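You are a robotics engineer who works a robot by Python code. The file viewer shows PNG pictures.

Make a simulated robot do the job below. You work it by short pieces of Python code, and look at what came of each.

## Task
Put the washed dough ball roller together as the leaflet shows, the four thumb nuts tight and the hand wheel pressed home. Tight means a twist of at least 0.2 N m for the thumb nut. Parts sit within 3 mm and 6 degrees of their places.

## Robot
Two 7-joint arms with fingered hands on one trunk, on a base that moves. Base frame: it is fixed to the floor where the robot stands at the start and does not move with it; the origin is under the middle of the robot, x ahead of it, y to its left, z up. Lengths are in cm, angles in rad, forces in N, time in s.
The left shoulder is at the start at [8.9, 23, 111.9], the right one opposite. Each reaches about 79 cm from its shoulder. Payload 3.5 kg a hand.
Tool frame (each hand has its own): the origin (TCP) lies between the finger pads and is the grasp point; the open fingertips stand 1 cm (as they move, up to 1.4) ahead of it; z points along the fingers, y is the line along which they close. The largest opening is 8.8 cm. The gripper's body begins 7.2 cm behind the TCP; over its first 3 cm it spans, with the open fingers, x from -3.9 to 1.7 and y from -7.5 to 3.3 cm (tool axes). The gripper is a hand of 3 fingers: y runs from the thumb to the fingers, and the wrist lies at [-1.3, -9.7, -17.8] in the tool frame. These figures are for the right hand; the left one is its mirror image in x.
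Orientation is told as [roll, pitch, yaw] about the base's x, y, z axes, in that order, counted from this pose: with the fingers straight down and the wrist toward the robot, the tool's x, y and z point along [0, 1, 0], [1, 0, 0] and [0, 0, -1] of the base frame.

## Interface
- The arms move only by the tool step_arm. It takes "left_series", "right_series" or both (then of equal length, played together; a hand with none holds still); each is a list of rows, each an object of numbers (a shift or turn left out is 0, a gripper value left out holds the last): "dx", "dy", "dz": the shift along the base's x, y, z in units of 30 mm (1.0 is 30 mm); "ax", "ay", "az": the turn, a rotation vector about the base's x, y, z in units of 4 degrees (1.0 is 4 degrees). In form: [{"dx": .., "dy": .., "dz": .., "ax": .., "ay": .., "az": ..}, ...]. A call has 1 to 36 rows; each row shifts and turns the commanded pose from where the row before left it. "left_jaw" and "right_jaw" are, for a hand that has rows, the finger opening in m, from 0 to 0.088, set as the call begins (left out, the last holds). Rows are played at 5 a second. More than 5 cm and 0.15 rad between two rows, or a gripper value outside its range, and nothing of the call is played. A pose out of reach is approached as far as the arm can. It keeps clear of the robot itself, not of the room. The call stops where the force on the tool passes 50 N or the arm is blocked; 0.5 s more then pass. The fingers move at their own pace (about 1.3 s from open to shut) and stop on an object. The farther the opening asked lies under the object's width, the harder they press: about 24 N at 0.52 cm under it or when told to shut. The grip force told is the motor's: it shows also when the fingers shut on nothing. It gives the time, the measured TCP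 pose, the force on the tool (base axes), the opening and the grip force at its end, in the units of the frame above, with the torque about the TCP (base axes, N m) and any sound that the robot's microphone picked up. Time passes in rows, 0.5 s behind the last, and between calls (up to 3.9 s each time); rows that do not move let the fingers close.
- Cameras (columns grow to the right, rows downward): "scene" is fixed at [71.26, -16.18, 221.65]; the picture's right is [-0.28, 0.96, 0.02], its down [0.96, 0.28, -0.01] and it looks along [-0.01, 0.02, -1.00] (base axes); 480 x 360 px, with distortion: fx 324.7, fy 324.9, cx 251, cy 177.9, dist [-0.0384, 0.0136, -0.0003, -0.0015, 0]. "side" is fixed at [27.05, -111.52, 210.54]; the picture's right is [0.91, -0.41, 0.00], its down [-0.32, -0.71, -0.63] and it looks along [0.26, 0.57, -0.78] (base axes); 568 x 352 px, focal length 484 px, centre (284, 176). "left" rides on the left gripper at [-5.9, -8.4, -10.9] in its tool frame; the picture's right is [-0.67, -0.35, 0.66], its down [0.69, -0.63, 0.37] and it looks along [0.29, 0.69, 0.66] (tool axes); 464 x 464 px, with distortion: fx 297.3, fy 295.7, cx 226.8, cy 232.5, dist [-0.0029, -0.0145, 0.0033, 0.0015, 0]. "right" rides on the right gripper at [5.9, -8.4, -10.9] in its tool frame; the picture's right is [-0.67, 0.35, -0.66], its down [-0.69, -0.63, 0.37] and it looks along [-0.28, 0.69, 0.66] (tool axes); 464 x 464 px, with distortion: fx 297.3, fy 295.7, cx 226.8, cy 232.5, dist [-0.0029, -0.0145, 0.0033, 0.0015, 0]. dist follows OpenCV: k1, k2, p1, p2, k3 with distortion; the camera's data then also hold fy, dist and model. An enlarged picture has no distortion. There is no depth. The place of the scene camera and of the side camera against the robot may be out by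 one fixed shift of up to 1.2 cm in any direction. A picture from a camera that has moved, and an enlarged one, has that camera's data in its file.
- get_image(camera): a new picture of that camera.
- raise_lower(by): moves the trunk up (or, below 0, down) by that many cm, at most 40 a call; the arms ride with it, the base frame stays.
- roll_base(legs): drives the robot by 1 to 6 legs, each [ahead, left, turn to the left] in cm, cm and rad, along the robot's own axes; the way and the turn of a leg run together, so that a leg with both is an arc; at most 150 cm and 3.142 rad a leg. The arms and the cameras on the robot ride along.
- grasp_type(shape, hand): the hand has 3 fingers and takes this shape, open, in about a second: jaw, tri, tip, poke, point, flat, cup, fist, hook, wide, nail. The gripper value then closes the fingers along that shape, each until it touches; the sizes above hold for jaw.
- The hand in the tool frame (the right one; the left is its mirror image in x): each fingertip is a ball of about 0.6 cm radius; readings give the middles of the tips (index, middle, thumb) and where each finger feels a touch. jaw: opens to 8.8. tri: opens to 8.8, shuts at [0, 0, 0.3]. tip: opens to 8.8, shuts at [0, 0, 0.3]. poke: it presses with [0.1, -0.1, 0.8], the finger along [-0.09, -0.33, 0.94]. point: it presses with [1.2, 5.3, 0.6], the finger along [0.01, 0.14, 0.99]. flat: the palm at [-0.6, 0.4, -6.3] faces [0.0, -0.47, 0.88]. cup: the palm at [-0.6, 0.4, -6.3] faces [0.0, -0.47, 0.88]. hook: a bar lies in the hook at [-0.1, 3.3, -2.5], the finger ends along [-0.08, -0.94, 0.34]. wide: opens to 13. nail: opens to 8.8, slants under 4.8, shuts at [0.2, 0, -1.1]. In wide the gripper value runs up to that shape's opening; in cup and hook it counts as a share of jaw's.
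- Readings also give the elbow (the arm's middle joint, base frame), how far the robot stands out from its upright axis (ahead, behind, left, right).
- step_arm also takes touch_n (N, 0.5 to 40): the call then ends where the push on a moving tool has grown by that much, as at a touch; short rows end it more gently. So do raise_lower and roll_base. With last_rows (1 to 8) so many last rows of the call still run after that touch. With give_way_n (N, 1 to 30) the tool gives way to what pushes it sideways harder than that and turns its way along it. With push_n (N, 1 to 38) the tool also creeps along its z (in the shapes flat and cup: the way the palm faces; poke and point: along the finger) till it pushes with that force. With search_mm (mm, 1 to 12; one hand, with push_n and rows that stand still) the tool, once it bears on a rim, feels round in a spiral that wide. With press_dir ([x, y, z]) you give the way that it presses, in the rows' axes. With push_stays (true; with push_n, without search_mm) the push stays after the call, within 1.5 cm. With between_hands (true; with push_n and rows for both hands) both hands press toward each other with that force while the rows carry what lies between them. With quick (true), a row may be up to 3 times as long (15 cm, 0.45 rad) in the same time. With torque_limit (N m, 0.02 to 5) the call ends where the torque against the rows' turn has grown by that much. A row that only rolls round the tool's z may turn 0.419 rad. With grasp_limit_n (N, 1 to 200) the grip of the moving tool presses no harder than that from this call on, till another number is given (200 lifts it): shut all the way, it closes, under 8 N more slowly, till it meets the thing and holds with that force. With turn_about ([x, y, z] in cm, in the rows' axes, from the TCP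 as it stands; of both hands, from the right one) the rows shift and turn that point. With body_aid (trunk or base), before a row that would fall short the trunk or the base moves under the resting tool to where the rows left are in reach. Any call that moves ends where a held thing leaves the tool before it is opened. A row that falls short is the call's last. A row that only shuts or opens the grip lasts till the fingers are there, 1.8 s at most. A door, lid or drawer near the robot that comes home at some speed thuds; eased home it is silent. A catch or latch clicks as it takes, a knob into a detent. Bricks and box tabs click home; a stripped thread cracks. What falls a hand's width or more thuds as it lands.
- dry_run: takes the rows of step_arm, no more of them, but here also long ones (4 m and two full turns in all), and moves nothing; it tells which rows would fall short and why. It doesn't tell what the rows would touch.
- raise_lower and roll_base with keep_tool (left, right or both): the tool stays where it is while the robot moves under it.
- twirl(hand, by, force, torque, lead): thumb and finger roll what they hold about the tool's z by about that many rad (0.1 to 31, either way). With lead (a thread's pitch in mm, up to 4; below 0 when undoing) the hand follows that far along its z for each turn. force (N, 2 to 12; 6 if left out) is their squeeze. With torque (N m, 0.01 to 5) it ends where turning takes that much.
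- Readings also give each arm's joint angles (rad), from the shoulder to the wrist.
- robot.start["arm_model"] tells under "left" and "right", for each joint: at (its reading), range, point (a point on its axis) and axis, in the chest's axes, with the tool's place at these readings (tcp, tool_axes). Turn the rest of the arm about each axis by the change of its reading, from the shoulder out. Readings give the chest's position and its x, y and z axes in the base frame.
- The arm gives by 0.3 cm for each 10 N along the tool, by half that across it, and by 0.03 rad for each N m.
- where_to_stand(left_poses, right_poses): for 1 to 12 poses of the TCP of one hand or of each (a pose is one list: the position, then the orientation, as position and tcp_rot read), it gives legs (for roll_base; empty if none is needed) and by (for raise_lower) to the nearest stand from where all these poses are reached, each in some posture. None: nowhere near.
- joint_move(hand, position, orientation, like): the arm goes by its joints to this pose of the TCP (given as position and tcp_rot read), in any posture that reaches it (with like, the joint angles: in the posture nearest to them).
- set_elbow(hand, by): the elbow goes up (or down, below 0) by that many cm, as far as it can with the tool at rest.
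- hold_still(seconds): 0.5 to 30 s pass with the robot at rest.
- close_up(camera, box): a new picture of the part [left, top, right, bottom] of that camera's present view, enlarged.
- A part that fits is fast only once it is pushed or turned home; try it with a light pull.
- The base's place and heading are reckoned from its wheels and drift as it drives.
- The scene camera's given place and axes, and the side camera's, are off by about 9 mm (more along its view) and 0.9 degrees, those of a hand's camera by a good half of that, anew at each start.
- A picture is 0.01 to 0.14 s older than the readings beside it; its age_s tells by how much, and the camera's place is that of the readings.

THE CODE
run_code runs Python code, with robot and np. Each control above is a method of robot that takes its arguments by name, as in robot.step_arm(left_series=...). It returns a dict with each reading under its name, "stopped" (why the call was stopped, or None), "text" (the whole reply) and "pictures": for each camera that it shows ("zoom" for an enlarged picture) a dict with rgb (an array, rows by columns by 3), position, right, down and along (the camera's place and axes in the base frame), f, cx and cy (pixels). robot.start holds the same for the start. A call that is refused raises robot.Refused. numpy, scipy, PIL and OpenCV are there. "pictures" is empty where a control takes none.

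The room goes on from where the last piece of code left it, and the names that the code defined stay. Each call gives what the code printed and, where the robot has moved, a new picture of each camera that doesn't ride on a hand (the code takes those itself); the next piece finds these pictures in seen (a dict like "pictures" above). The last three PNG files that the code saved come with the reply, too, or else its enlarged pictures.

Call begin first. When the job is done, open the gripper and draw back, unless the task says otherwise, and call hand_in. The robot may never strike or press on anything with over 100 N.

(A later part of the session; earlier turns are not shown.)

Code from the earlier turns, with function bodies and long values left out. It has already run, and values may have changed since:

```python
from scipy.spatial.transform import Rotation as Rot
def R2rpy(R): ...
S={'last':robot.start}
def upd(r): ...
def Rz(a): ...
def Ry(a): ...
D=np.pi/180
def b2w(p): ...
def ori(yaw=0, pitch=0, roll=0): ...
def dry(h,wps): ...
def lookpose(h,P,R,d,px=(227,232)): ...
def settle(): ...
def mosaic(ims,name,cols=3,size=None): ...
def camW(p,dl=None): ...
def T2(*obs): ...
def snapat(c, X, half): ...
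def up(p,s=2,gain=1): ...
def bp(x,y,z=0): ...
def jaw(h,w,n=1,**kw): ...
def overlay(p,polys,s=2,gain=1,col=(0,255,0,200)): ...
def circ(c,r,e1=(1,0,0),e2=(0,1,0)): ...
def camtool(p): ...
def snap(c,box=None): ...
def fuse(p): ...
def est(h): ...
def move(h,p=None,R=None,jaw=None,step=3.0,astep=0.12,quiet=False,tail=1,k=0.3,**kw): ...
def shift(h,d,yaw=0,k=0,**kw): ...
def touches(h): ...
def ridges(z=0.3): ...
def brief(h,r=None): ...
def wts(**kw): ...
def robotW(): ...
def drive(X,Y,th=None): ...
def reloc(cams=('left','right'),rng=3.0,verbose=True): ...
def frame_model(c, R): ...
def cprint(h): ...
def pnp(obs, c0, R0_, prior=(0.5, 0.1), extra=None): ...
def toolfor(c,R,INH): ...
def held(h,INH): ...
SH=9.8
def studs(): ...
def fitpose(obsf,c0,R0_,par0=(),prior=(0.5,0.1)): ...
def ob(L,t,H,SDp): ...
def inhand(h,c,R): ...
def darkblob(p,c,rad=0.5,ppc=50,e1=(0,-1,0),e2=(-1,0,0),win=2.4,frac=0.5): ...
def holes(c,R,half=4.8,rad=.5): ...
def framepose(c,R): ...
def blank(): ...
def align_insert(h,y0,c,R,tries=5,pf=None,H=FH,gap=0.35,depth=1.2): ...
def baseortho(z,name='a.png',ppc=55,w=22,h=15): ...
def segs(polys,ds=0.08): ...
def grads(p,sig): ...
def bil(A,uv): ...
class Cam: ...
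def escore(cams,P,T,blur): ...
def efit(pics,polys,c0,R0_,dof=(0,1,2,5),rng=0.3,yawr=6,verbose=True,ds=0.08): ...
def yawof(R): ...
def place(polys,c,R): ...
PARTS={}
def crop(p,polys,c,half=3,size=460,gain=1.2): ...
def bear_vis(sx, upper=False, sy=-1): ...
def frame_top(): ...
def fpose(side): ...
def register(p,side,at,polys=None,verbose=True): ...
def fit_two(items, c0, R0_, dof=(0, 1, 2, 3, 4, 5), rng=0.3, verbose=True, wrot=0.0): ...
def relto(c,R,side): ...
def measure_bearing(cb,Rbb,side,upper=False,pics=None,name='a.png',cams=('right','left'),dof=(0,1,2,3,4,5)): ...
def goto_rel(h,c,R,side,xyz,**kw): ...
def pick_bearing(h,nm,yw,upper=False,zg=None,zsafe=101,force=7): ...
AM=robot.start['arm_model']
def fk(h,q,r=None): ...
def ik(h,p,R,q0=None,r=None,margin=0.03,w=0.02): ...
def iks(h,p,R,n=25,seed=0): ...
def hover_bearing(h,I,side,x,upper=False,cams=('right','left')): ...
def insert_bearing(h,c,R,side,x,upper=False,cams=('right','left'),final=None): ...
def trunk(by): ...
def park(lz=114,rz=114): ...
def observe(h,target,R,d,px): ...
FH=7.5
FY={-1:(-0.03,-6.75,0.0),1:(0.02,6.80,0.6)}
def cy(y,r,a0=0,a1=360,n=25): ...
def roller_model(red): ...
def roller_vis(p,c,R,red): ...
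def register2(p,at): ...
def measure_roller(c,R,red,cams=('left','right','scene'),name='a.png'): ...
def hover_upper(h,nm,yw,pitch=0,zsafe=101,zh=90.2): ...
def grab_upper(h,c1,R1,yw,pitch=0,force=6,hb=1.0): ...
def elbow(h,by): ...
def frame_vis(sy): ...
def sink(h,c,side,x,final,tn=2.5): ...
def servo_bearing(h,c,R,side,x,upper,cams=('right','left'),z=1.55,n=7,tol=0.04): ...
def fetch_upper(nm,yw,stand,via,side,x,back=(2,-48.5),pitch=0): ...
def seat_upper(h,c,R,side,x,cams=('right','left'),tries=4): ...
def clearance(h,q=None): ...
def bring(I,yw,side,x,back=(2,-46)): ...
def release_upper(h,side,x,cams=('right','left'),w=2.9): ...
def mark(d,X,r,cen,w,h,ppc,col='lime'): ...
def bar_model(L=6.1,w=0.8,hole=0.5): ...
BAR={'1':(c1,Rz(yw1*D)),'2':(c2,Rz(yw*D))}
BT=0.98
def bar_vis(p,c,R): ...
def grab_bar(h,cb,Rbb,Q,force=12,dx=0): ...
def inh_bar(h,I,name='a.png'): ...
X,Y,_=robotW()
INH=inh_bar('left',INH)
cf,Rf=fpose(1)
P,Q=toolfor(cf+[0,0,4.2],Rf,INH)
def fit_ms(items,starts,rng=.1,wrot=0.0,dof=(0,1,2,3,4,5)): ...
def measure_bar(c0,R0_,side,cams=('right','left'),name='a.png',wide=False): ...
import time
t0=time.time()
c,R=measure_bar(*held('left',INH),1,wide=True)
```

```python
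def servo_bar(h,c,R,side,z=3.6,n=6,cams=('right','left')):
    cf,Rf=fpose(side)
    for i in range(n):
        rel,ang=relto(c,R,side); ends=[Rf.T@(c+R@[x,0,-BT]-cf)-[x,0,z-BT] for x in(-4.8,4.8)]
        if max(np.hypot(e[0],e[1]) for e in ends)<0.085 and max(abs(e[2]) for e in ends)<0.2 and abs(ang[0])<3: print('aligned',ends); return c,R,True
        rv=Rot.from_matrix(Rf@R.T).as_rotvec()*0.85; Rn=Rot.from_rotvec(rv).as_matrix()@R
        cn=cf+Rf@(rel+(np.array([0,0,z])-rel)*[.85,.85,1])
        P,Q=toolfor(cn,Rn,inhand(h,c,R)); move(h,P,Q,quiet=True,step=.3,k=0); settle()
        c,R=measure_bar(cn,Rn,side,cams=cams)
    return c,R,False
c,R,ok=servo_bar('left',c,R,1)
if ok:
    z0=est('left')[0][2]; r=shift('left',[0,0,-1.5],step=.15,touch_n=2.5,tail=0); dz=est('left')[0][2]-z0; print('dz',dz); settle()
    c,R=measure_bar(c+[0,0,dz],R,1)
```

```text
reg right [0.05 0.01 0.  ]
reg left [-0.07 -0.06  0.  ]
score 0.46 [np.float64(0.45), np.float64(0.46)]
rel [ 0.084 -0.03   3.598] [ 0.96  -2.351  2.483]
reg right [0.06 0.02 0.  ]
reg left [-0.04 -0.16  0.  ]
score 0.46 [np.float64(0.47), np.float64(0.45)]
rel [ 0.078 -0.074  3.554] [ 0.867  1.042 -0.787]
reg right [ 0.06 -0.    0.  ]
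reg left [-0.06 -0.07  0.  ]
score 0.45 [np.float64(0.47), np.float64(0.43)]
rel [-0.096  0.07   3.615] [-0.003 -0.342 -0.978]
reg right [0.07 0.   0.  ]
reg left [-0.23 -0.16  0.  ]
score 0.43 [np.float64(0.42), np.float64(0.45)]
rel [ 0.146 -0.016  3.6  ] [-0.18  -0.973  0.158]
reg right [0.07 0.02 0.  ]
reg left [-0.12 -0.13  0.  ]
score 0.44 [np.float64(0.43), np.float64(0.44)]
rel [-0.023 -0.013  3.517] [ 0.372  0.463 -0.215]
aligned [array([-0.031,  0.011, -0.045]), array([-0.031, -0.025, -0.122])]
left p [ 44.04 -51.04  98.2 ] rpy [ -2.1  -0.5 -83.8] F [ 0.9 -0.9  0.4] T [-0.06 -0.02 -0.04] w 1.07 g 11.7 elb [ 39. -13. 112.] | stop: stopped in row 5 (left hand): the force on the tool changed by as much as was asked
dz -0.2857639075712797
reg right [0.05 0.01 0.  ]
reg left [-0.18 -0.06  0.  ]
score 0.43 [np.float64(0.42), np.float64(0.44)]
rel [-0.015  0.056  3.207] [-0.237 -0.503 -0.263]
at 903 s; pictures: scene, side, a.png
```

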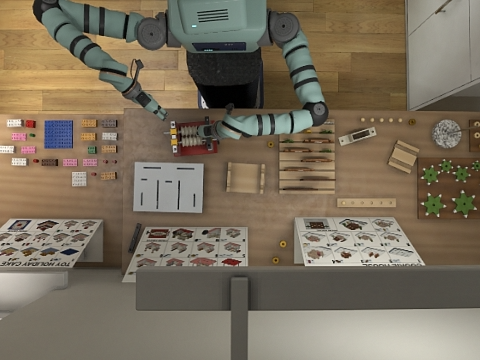

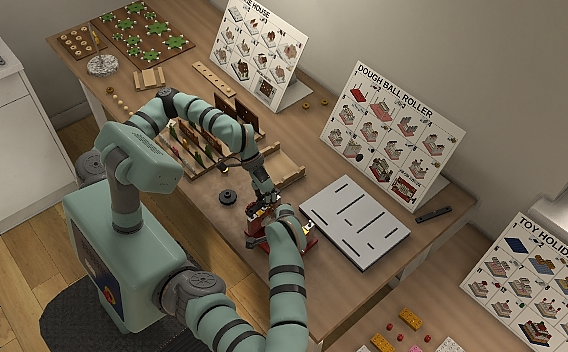

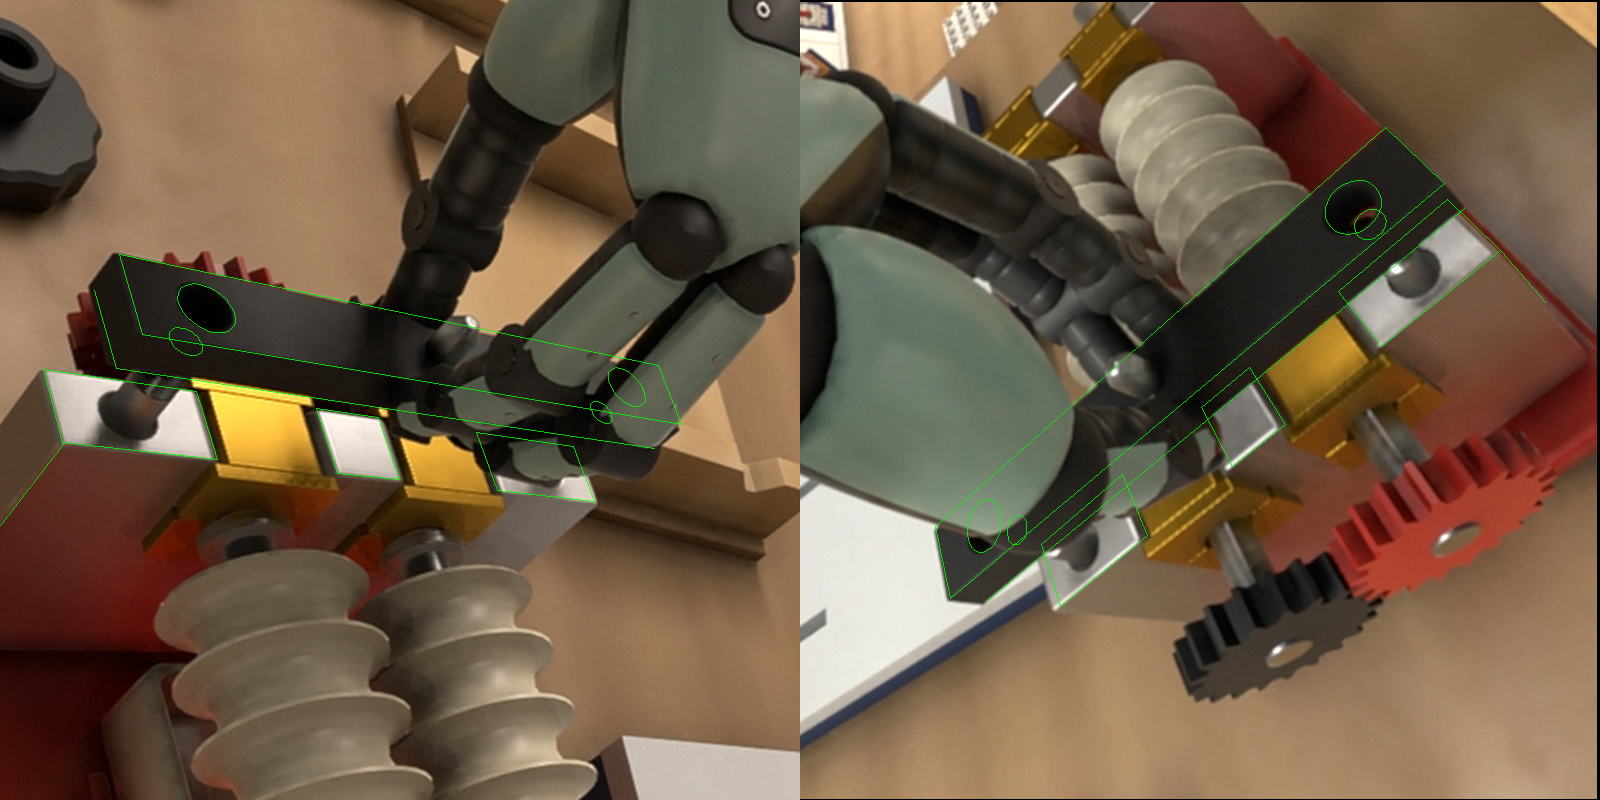

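```python
z0=est('left')[0][2]; r=shift('left',[0,0,-1.3],step=.15,touch_n=4,tail=0); dz=est('left')[0][2]-z0; print('dz',dz); settle(); cprint('left')
c,R=measure_bar(c+[0,0,dz],R,1)
```

```text
left p [ 44.07 -51.25  96.97] rpy [ -2.1  -0.5 -84.1] F [ 0.6 -0.1  0.9] T [-0.   -0.01 -0.01] w 1.05 g 12.3 elb [ 39. -13. 111.] | stop: stopped in row 9 (left hand): the force on the tool changed by as much as was asked
dz -1.2399999999999949
left touch [[-0.61, 0.73, 0.4], [0.71, 0.74, 0.24], [-0.04, -0.82, 0.16]] tips [[-0.6, 1.07, 0.36], [0.7, 1.04, 0.33], [0.02, -1.27, 0.19]]
reg right [0.05 0.01 0.  ]
reg left [-0.2  -0.22  0.  ]
score 0.39 [np.float64(0.43), np.float64(0.34)]
rel [-0.036  0.026  1.949] [-0.237  0.157 -0.043]
at 906 s; pictures: scene, side, a.png
```

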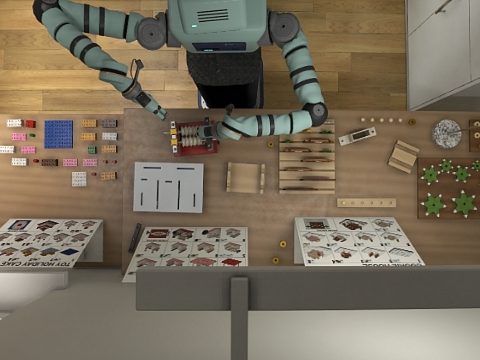

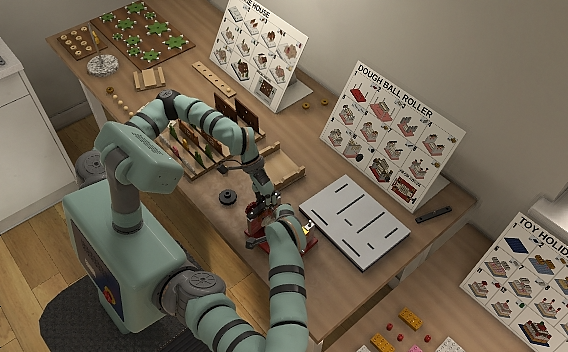

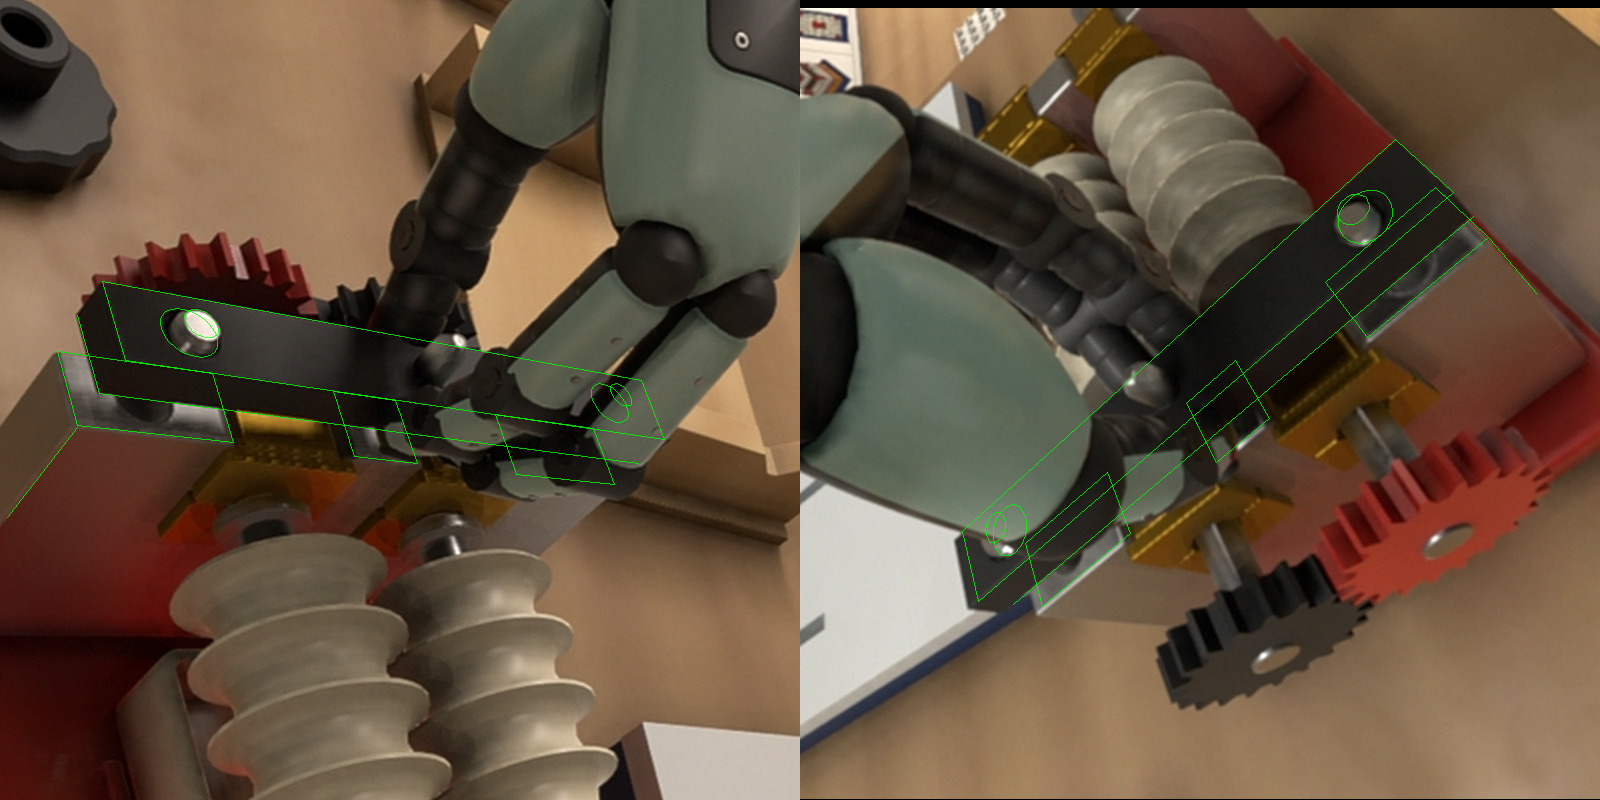

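```python
z0=est('left')[0][2]; r=shift('left',[0,0,-0.85],step=.15,touch_n=4,tail=0); dz=est('left')[0][2]-z0; print('dz',dz); cprint('left')
jaw('left',2.4); cprint('left'); shift('left',[0,0,4],step=.7); settle()
cf,Rf=fpose(1); c,R=measure_bar(cf+[0,0,BT],Rf,1)
shift('left',[0,0,8],step=2)
```

```text
left p [ 44.1  -51.25  96.95] rpy [ -2.1  -0.6 -83.8] F [ 1.  -0.1  2.1] T [-0.   -0.05  0.04] w 1.01 g 12.0 elb [ 39. -13. 111.] | stop: stopped in row 3 (left hand): the force on the tool changed by as much as was asked
dz -0.01999999999999602
left touch [[-0.72, 0.65, 0.34], [0.67, 0.71, 0.27], [0.03, -1.0, 0.25]] tips [[-0.73, 1.0, 0.23], [0.7, 1.04, 0.33], [0.02, -1.27, 0.19]]
left touch None tips [[-0.73, 1.73, 0.43], [0.71, 1.83, 0.29], [0.05, -1.9, 0.3]]
left p [ 44.04 -51.23 101.05] rpy [ -2.1  -0.6 -83.8] F [0.  0.4 0.6] T [ 0.01 -0.01  0.  ] w 2.25 g 0.1 elb [ 39. -13. 114.] | stop: None
reg right [0.06 0.04 0.  ]
reg left [-0.01 -0.13  0.  ]
score 0.41 [np.float64(0.38), np.float64(0.44)]
rel [-0.123 -0.015  1.07 ] [ 0.587  0.234 -0.016]
left p [ 44.15 -51.12 109.24] rpy [ -2.1  -0.5 -84. ] F [ 0.2 -0.3 -0.4] T [ 0.02  0.03 -0.02] w 2.25 g 0.0 elb [ 38. -14. 119.] | stop: None
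at 912 s; pictures: scene, side, a.png
```

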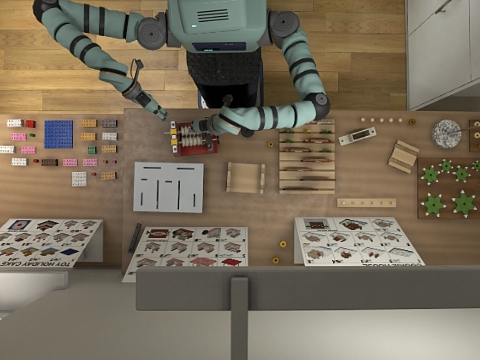

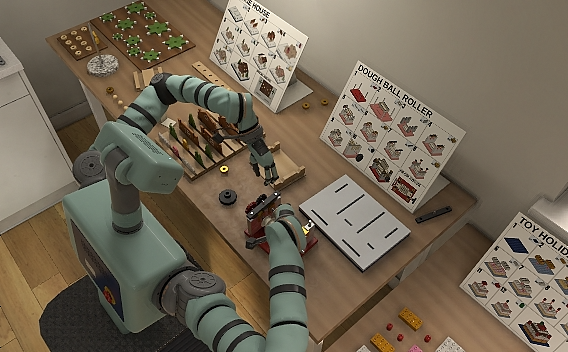

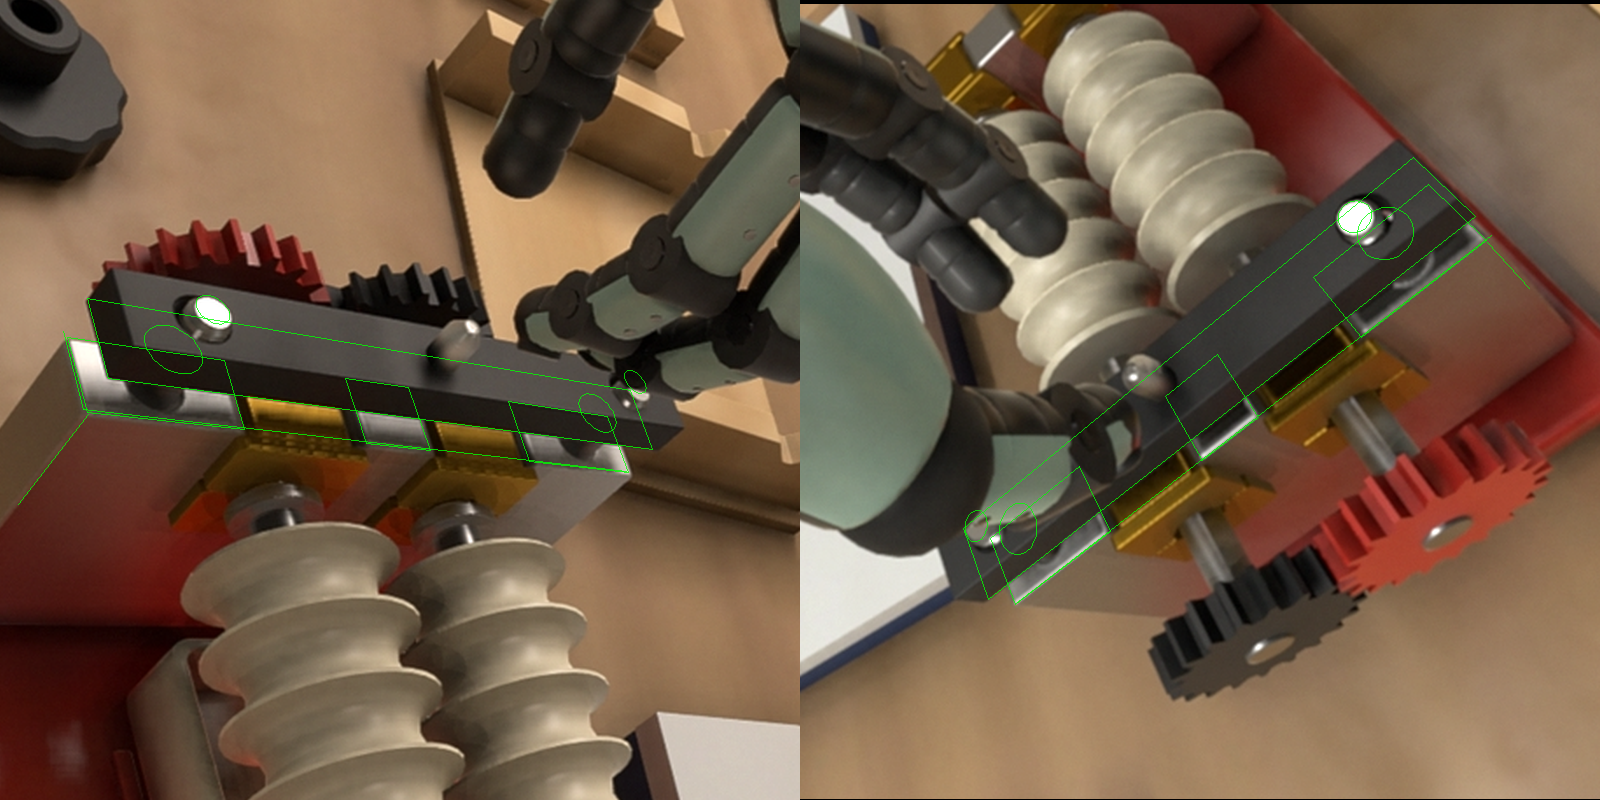

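```python
c,R=measure_bar(cf+[0,0,1.95],Rf,1,name='b.png')
ims=[]
for cam in('scene','right','left'):
    for x in(-4.79,4.79):
        X=cf+Rf@[x,0,1.6]; p=snapat(cam,X,1.6); ims.append(crop(p,[],X,1.6,450,1.6))
mosaic(ims,'a.png',2)
```

```text
reg right [0.07 0.02 0.  ]
reg left [-0.04 -0.1   0.  ]
score 0.66 [np.float64(0.8), np.float64(0.53)]
rel [-0.061 -0.002  2.019] [-0.183 -0.034 -0.042]
at 912 s; pictures: b.png, a.png
```

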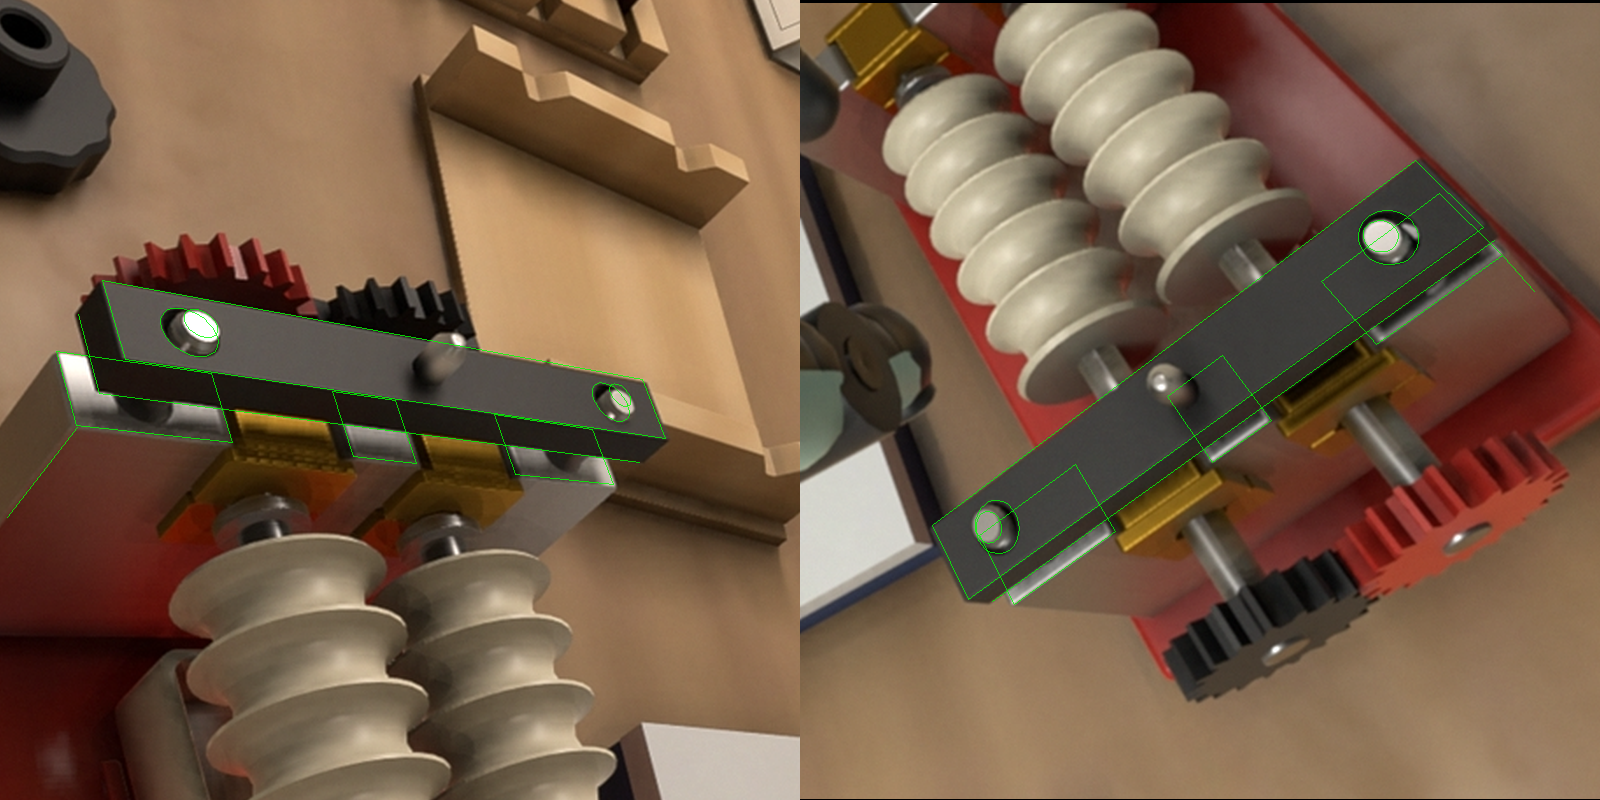

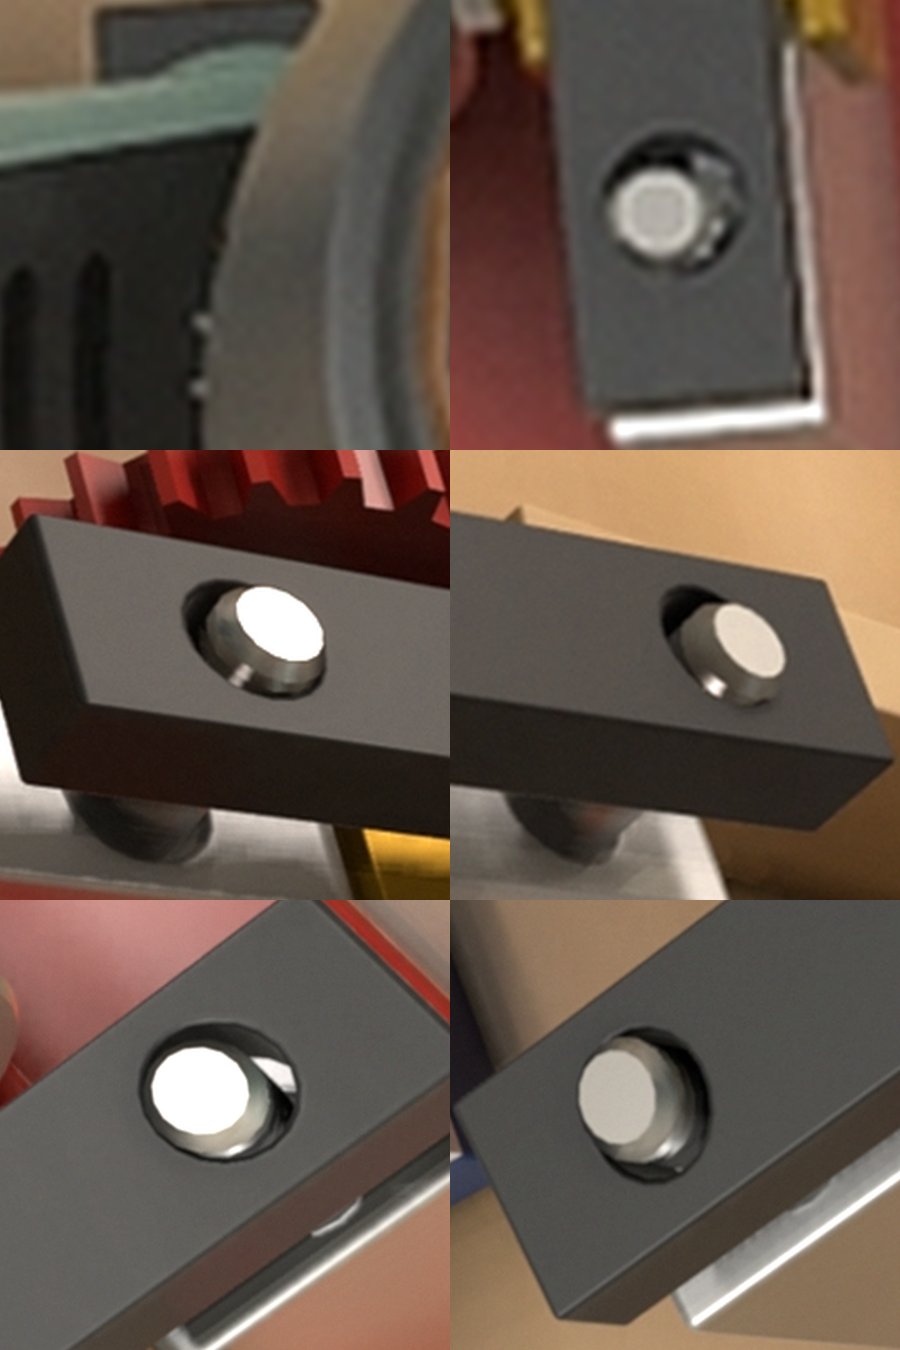

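```python
print(FY)
Q=ori(-84.9); jaw('left',0.4); cprint('left')
P=cf+Rf@[-8.3,0.75,1.9]
move('left',P+[0,0,8],Q,quiet=True); move('left',P,Q,step=1,touch_n=3); settle()
r=shift('left',Rf@[1.1,0,0],step=0.06,touch_n=1.8,tail=0); cprint('left'); print(Rf.T@(est('left')[0]-cf), r.get('sound'))
shift('left',Rf@[-0.8,0,0],step=.4,quiet=True); shift('left',[0,0,7],step=2,quiet=True); settle()
p=snapat('right',cf,8); crop(p,place(bar_model(),cf+[0,0,BT],Rf),cf,8,800,1.4).save('a.png'); print(r['text'])
```

```text
{-1: (-0.03, -6.75, 0.0), 1: (0.02, 6.8, 0.6)}
left touch None tips [[-0.66, 0.39, 0.2], [0.75, 0.5, 0.09], [-0.01, -0.18, 0.1]]
left p [ 35.89 -51.08  96.73] rpy [ -0.3  -0.1 -85. ] F [-0.5  0.8  0.2] T [0.01 0.03 0.  ] w 0.53 g 0.1 elb [ 39. -12. 114.] | stop: None
left p [ 36.81 -51.01  96.69] rpy [ -0.3  -0.2 -85. ] F [-0.7  0.4  0.6] T [-0.02 -0.05 -0.04] w 0.53 g 0.1 elb [ 39. -13. 113.] | stop: stopped in row 19 (left hand): the force on the tool changed by as much as was asked
left touch [None, [1.23, 0.78, 0.69], None] tips [[-0.68, 0.83, 0.3], [0.7, 0.76, 0.19], [0.01, -0.82, 0.24]]
[-7.367  0.736  1.88 ] None
time_s: 923.2
left_position: [48.91, -39.93, 96.69]
left_tcp_rot: [-0.005, -0.004, -1.218]
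left_ft_force: [-0.8, 0.2, 0.6]
left_ft_torque: [-0.01, -0.05, -0.04]
left_gripper_width: 0.53
left_gripper_force: 0.1
left_shape: tri
left_fingertips: [[-0.68, 0.83, 0.3], [0.7, 0.76, 0.19], [0.01, -0.82, 0.24]]
left_touch: [-, [1.23, 0.78, 0.69], -]
left_joint angles: [1.7, 0.777, -1.175, 2.168, 1.82, -1.161, 0.613]
left_elbow: [40.61, -2.43, 113.13]
right_position: [54.56, -54.46, 108.65]
right_tcp_rot: [0.006, -0.17, 1.049]
right_ft_force: [-0.3, 0.0, 0.4]
right_ft_torque: [0.03, -0.04, 0.06]
right_gripper_width: 3.42
right_gripper_force: 0.1
right_shape: tri
right_fingertips: [[0.7, 2.18, 0.38], [-0.88, 2.23, 0.44], [0.01, -2.41, 0.28]]
right_joint angles: [1.321, 2.087, -0.63, 2.477, 2.351, -0.888, 0.391]
right_elbow: [36.08, -91.21, 123.0]
left joints allow a turn about the tool's z of: [1.396, -2.094]
trunk travel left (down, up): [-17.8, 27.6]
robot x, y, heading: [13.61, -44.36, 0.289]
stands out: [44.0, 25.9, 38.4, 58.7]
chest position: [16.93, -43.7, 109.8]
chest axes: [[0.938, 0.2813, -0.2027], [-0.2871, 0.9579, 0.001], [0.1945, 0.0572, 0.9792]]
stopped in row 19 (left hand): the force on the tool changed by as much as was asked; the commanded pose now lies on the row's line, as far along as the tool got
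at 926 s; pictures: scene, side, a.png
```

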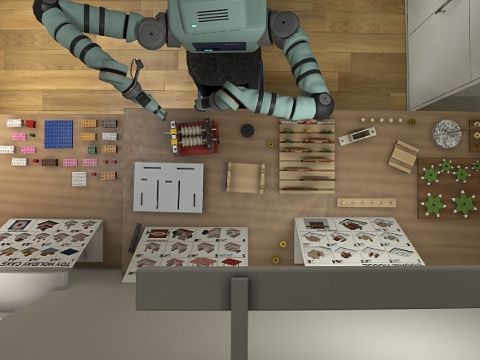

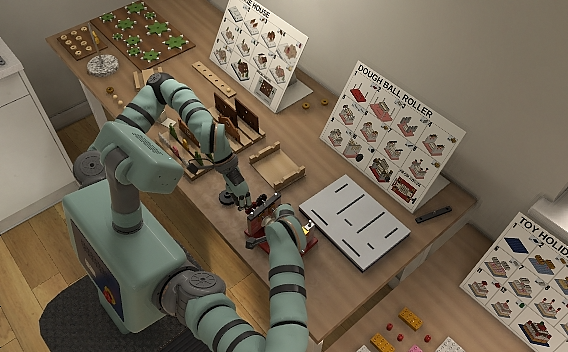

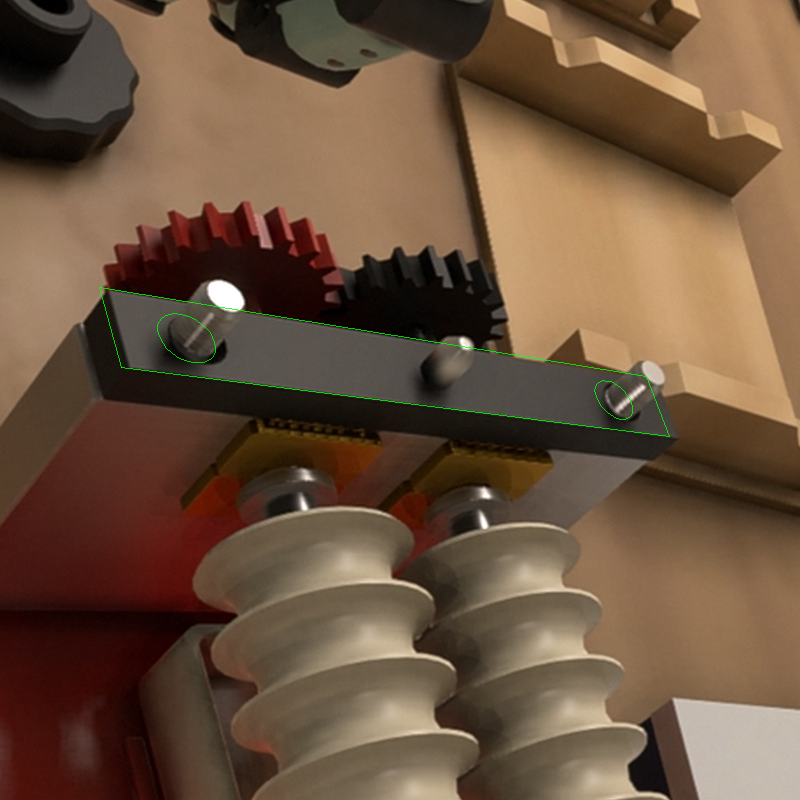

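```python
park()
c,R=BAR['2']; Qb=ori(yawof(R)+90)
print(wts(right=[([c[0],c[1],87.0],Qb),([c[0]-2,c[1]-1,100],Qb)]))
for nm in('N2','N3'):
    n=PARTS[nm][0]
    for yw,pt in[(0,0),(0,-15),(0,-30)]:
        print(nm,yw,pt,wts(left=[([n[0],n[1],87.0],ori(yw,pt))]).replace('\n',' | '))
print(robotW(), S['last']['stands out'], b2w(S['last']['chest position']))
print(AM['right']['range']); P,Q,pp=fk('right',S['last']['right_joint angles']); print(np.round([b2w(x) for x in pp],1))
p=snap('side',[30,130,290,352]); up(p,2,1.3).save('a.png')
```

```text
legs: [[15.0, -15.0, 0.0], [0.0, 0.0, 0.524]]
by: 0.0
N2 0 0 legs: [[22.5, 0.0, 0.0]] | by: 0.0
N2 0 -15 legs: [[22.5, 0.0, 0.0]] | by: 0.0
N2 0 -30 legs: [[7.5, 0.0, 0.0]] | by: -10.0
N3 0 0 legs: [[22.5, 0.0, 0.0], [0.0, 0.0, -0.262]] | by: 0.0
N3 0 -15 legs: [[22.5, 0.0, 0.0], [0.0, 0.0, -0.262]] | by: 0.0
N3 0 -30 legs: [[22.5, 0.0, 0.0]] | by: 0.0
(np.float64(1.5885657551410914), np.float64(-46.008475260771725), np.float64(0.02299037303718343)) [42.8, 25.9, 53.9, 56.4] [  4.996 -46.284 109.91 ]
[[-1.15192, 2.96706], [-0.40143, 2.56563], [-2.56563, 2.56563], [0.03491, 2.51327], [-2.86234, 2.86234], [-2.86234, 2.86234], [-3.00197, 3.00197]]
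[[  9.1 -63.4 109.2]
 [ 11.2 -69.8 109.9]
 [  9.1 -77.3 114.4]
 [  6.7 -94.7 126.5]
 [ 14.8 -90.7 129.8]
 [ 30.  -78.8 132.2]
 [ 33.3 -78.3 127.8]]
at 932 s; pictures: scene, side, a.png
```

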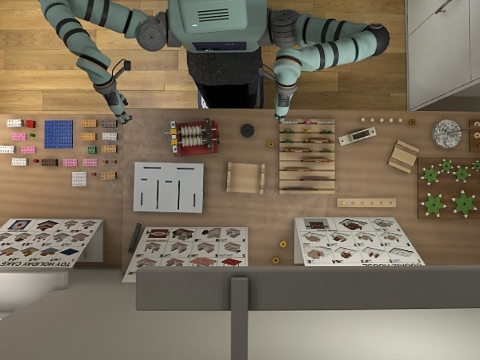

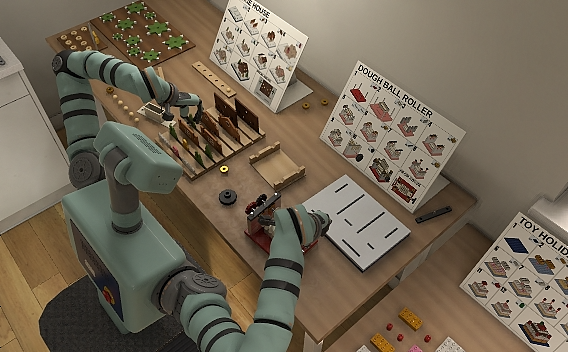

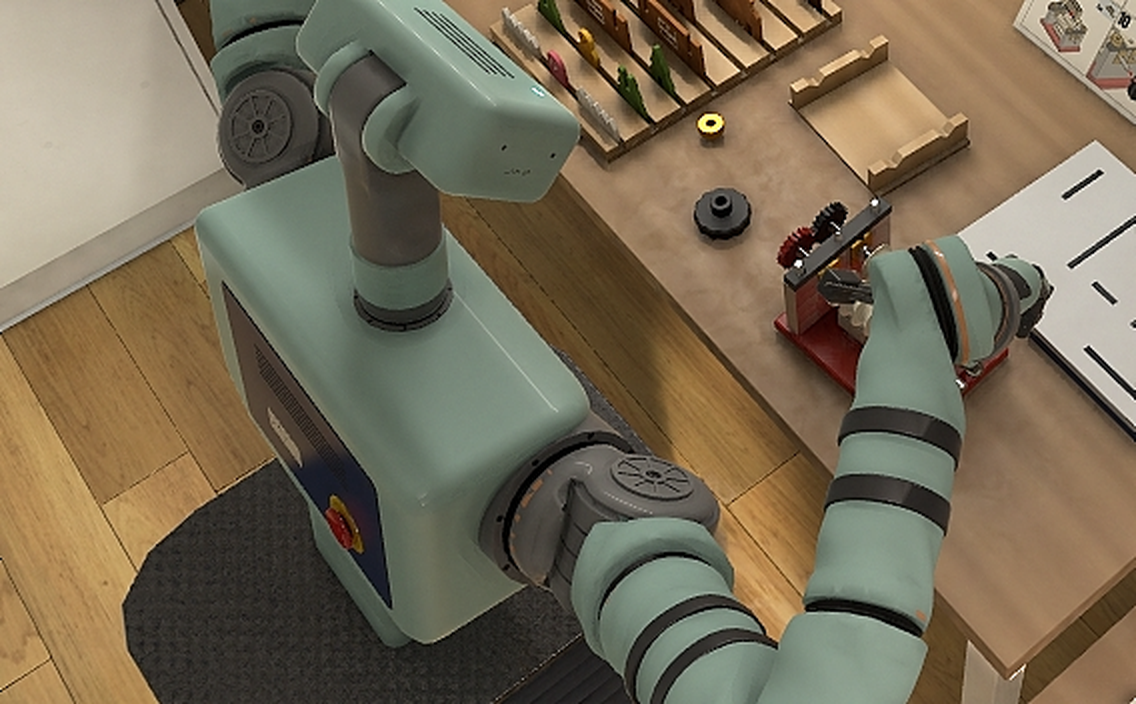

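```python
X,Y,th=robotW()
# which forward position is enough for bar 2 (own IK, chest as now)
for Yr in(-52,-58):
    for Xr in(12,14,16,18,20):
        q,e,el=ik('right',np.array([c[0],c[1],87.0])-[Xr-X,Yr-Y,0],Qb); print(Xr,Yr,round(e,2),np.round(q,2),np.round(el+[Xr-X,Yr-Y,0]))
tg=np.array([X+14,Y,80])
for yw,pt in[(130,-10),(120,0),(110,0),(100,10),(90,20)]:
    Q=ori(yw,pt); q=lookpose('right',tg,Q,55,(227,232)); print(yw,pt,np.round(q),dry('right',[(q,Q)]).split('\n')[0])
pr=snap('right'); pl=snap('left'); mosaic([up(pr,1.5),up(pl,1.5)],'a.png')
```

```text
12 -52 4.08 [ 1.56  0.69 -1.36  0.2   2.76 -1.48 -1.1 ] [ 51. -83. 108.]
14 -52 2.72 [ 1.56  0.7  -1.33  0.2   2.77 -1.55 -1.08] [ 53. -83. 108.]
16 -52 1.36 [ 1.55  0.7  -1.32  0.2   2.79 -1.62 -1.05] [ 55. -84. 108.]
18 -52 0.02 [ 1.5   0.69 -0.8   0.2   2.35 -1.74 -0.97] [ 57. -84. 108.]
20 -52 0.0 [ 1.29  0.84 -0.63  0.69  2.23 -1.71 -0.74] [ 56. -90. 104.]
12 -58 3.2 [ 1.59  0.6  -1.39  0.2   2.76 -1.45 -1.04] [ 52. -86. 108.]
14 -58 1.81 [ 1.59  0.61 -1.37  0.2   2.78 -1.51 -1.01] [ 54. -86. 108.]
16 -58 0.43 [ 1.58  0.61 -1.33  0.2   2.77 -1.58 -0.98] [ 56. -87. 108.]
18 -58 0.0 [ 1.37  0.72 -0.68  0.62  2.17 -1.64 -0.71] [ 56. -92. 105.]
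20 -58 0.0 [ 1.28  0.81 -0.68  0.86  2.17 -1.6  -0.61] [ 56. -95. 103.]
130 -10 [ 30. -78. 100.] right hand would fall short: row 2 (row 2: joint 1, 5 at its end (1 is at the shoulder); short by 7.4 cm and 0.89 rad; another posture of the arm reaches the last pose; with body_aid the robot looks for a place from which the rows are in reach)
120 0 [ 22. -77. 105.] right hand would fall short: row 2 (row 2: joint 5 at its end (1 is at the shoulder); short by 9.7 cm and 0.96 rad; another posture of the arm reaches the last pose; with body_aid the robot looks for a place from which the rows are in reach)
110 0 [ 17. -77. 105.] right hand would fall short: row 1, 2 (row 1: joint 5 at its end (1 is at the shoulder); short by 1.0 cm and 0.07 rad; another posture of the arm reaches the last pose; with body_aid the robot looks for a place from which the rows are in reach)
100 10 [ 10. -72. 110.] right hand would fall short: row 1, 2 (row 1: joint 5 at its end (1 is at the shoulder); short by 3.4 cm and 0.192 rad; the last pose is in reach with the trunk moved by -10.0 cm; with body_aid the robot looks for a place from which the rows are in reach)
90 20 [  6. -65. 114.] right hand would fall short: row 1, 2 (row 1: joint 5 at its end (1 is at the shoulder); short by 6.4 cm and 0.262 rad; the last pose is in reach with the trunk moved by -10.0 cm; with body_aid the robot looks for a place from which the rows are in reach)
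at 932 s; pictures: scene, side, a.png
```

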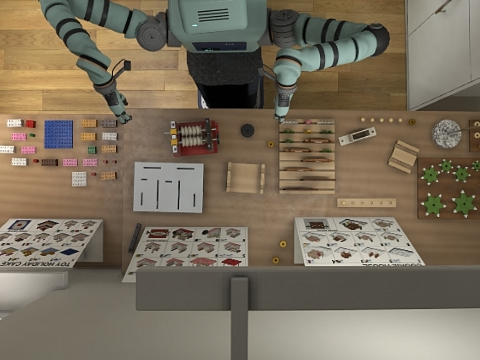

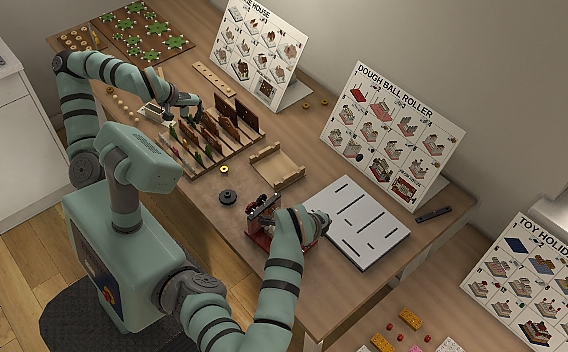

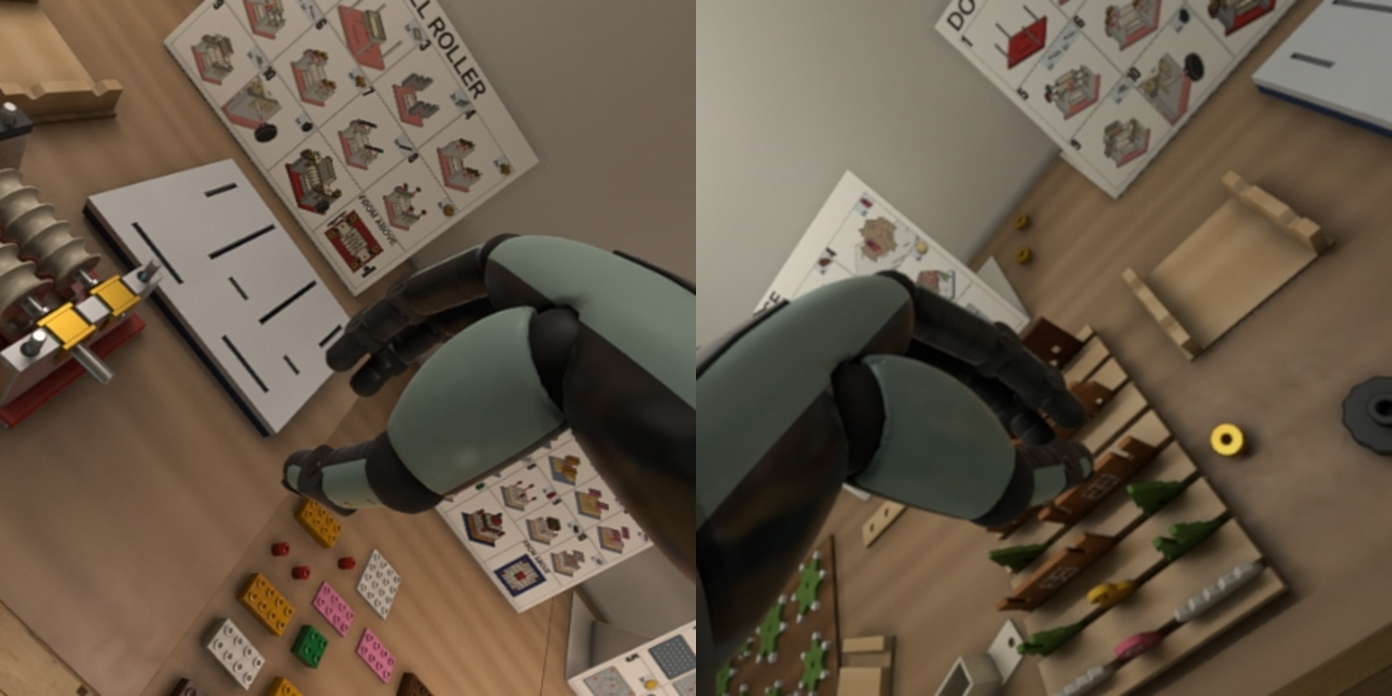

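```python
Q=ori(92,0); P=np.array([30,-76,104.])
print(dry('right',[(P,Q)]).split('\n')[0])
move('right',P,Q); settle(); pr=snap('right'); pr2=snap('scene',[150,0,310,120])
edge=[np.array([[32.5,y,85.95] for y in np.arange(-70,-10,2)])]+[np.array([[X+d,y,z] for y in np.arange(-62,-28,2)]) for d,z in[(14,86)]]
mosaic([overlay(pr,edge,1.7,1.8),up(pr2,1.5,1.6)],'a.png')
```

```text
right hand would fall short: row 2 (row 2: joint 5 at its end (1 is at the shoulder); short by 1.4 cm and 0.14 rad; another posture of the arm reaches the last pose; with body_aid the robot looks for a place from which the rows are in reach)
right p [ 30.92 -76.09 104.96] rpy [-0.1 -0.2 83.4] F [-0.4 -0.5  0.4] T [-0.04 -0.02 -0.03] w 3.42 g 0.0 elb [  9. -99. 109.] | stop: None right hand out of reach, approached as far as the arm can: row 11 (row 11: joint 5 at its end (1 is at the shoulder); short by 0.3 cm and 0.035 rad)
at 935 s; pictures: scene, side, a.png
```

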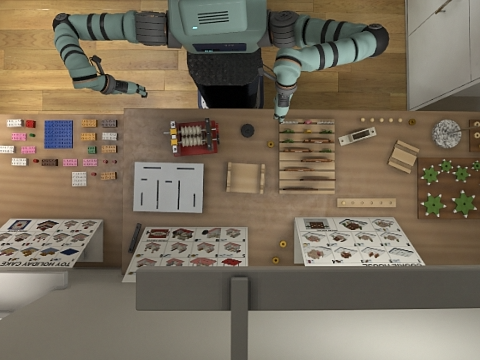

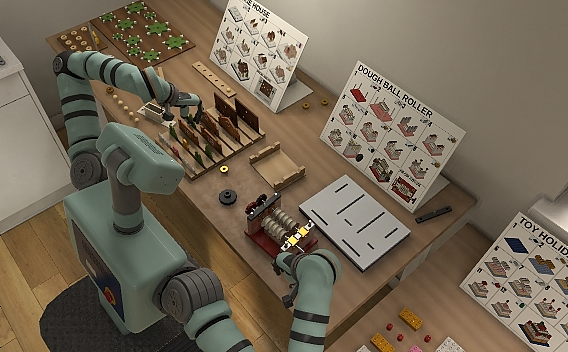

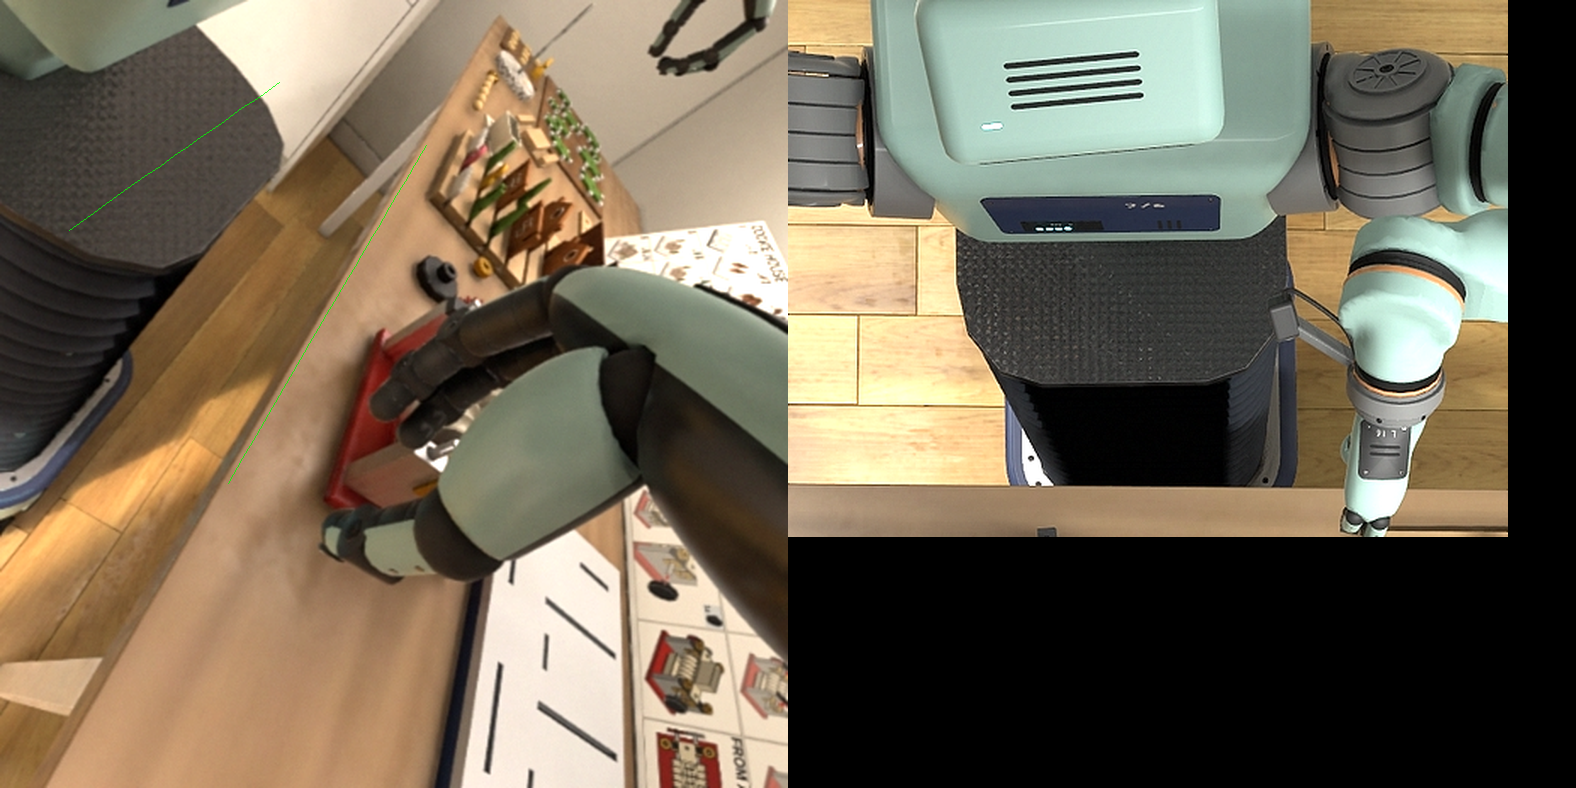

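```python
for a,b in[((160,275),(210,370)),((197,257),(252,384)),((265,195),(422,383)),((281,172),(460,368)),((90,70),(187,236))]:
    print(T2((pr,*a,1.7),(pr2,*b,1.5)))
print(robotW())
pd=snap('side',[230,230,400,352]); up(pd,2,1.6).save('a.png')
```

```text
(array([ 20.463, -57.991,  83.378]), [0.28293511374488334, 0.28293511374488994])
(array([ 21.519, -53.941,  83.07 ]), [0.1192449711642561, 0.11924497116425159])
(array([ 21.028, -37.605,  80.135]), [0.7881053856491194, 0.788105385649126])
(array([ 20.261, -33.919,  81.279]), [1.1721519762628658, 1.1721519762628685])
(array([ 11.734, -58.425,  93.823]), [0.2735638130931646, 0.27356381309316163])
(np.float64(1.5885657551410914), np.float64(-46.008475260771725), np.float64(0.02299037303718343))
at 935 s; pictures: a.png
```

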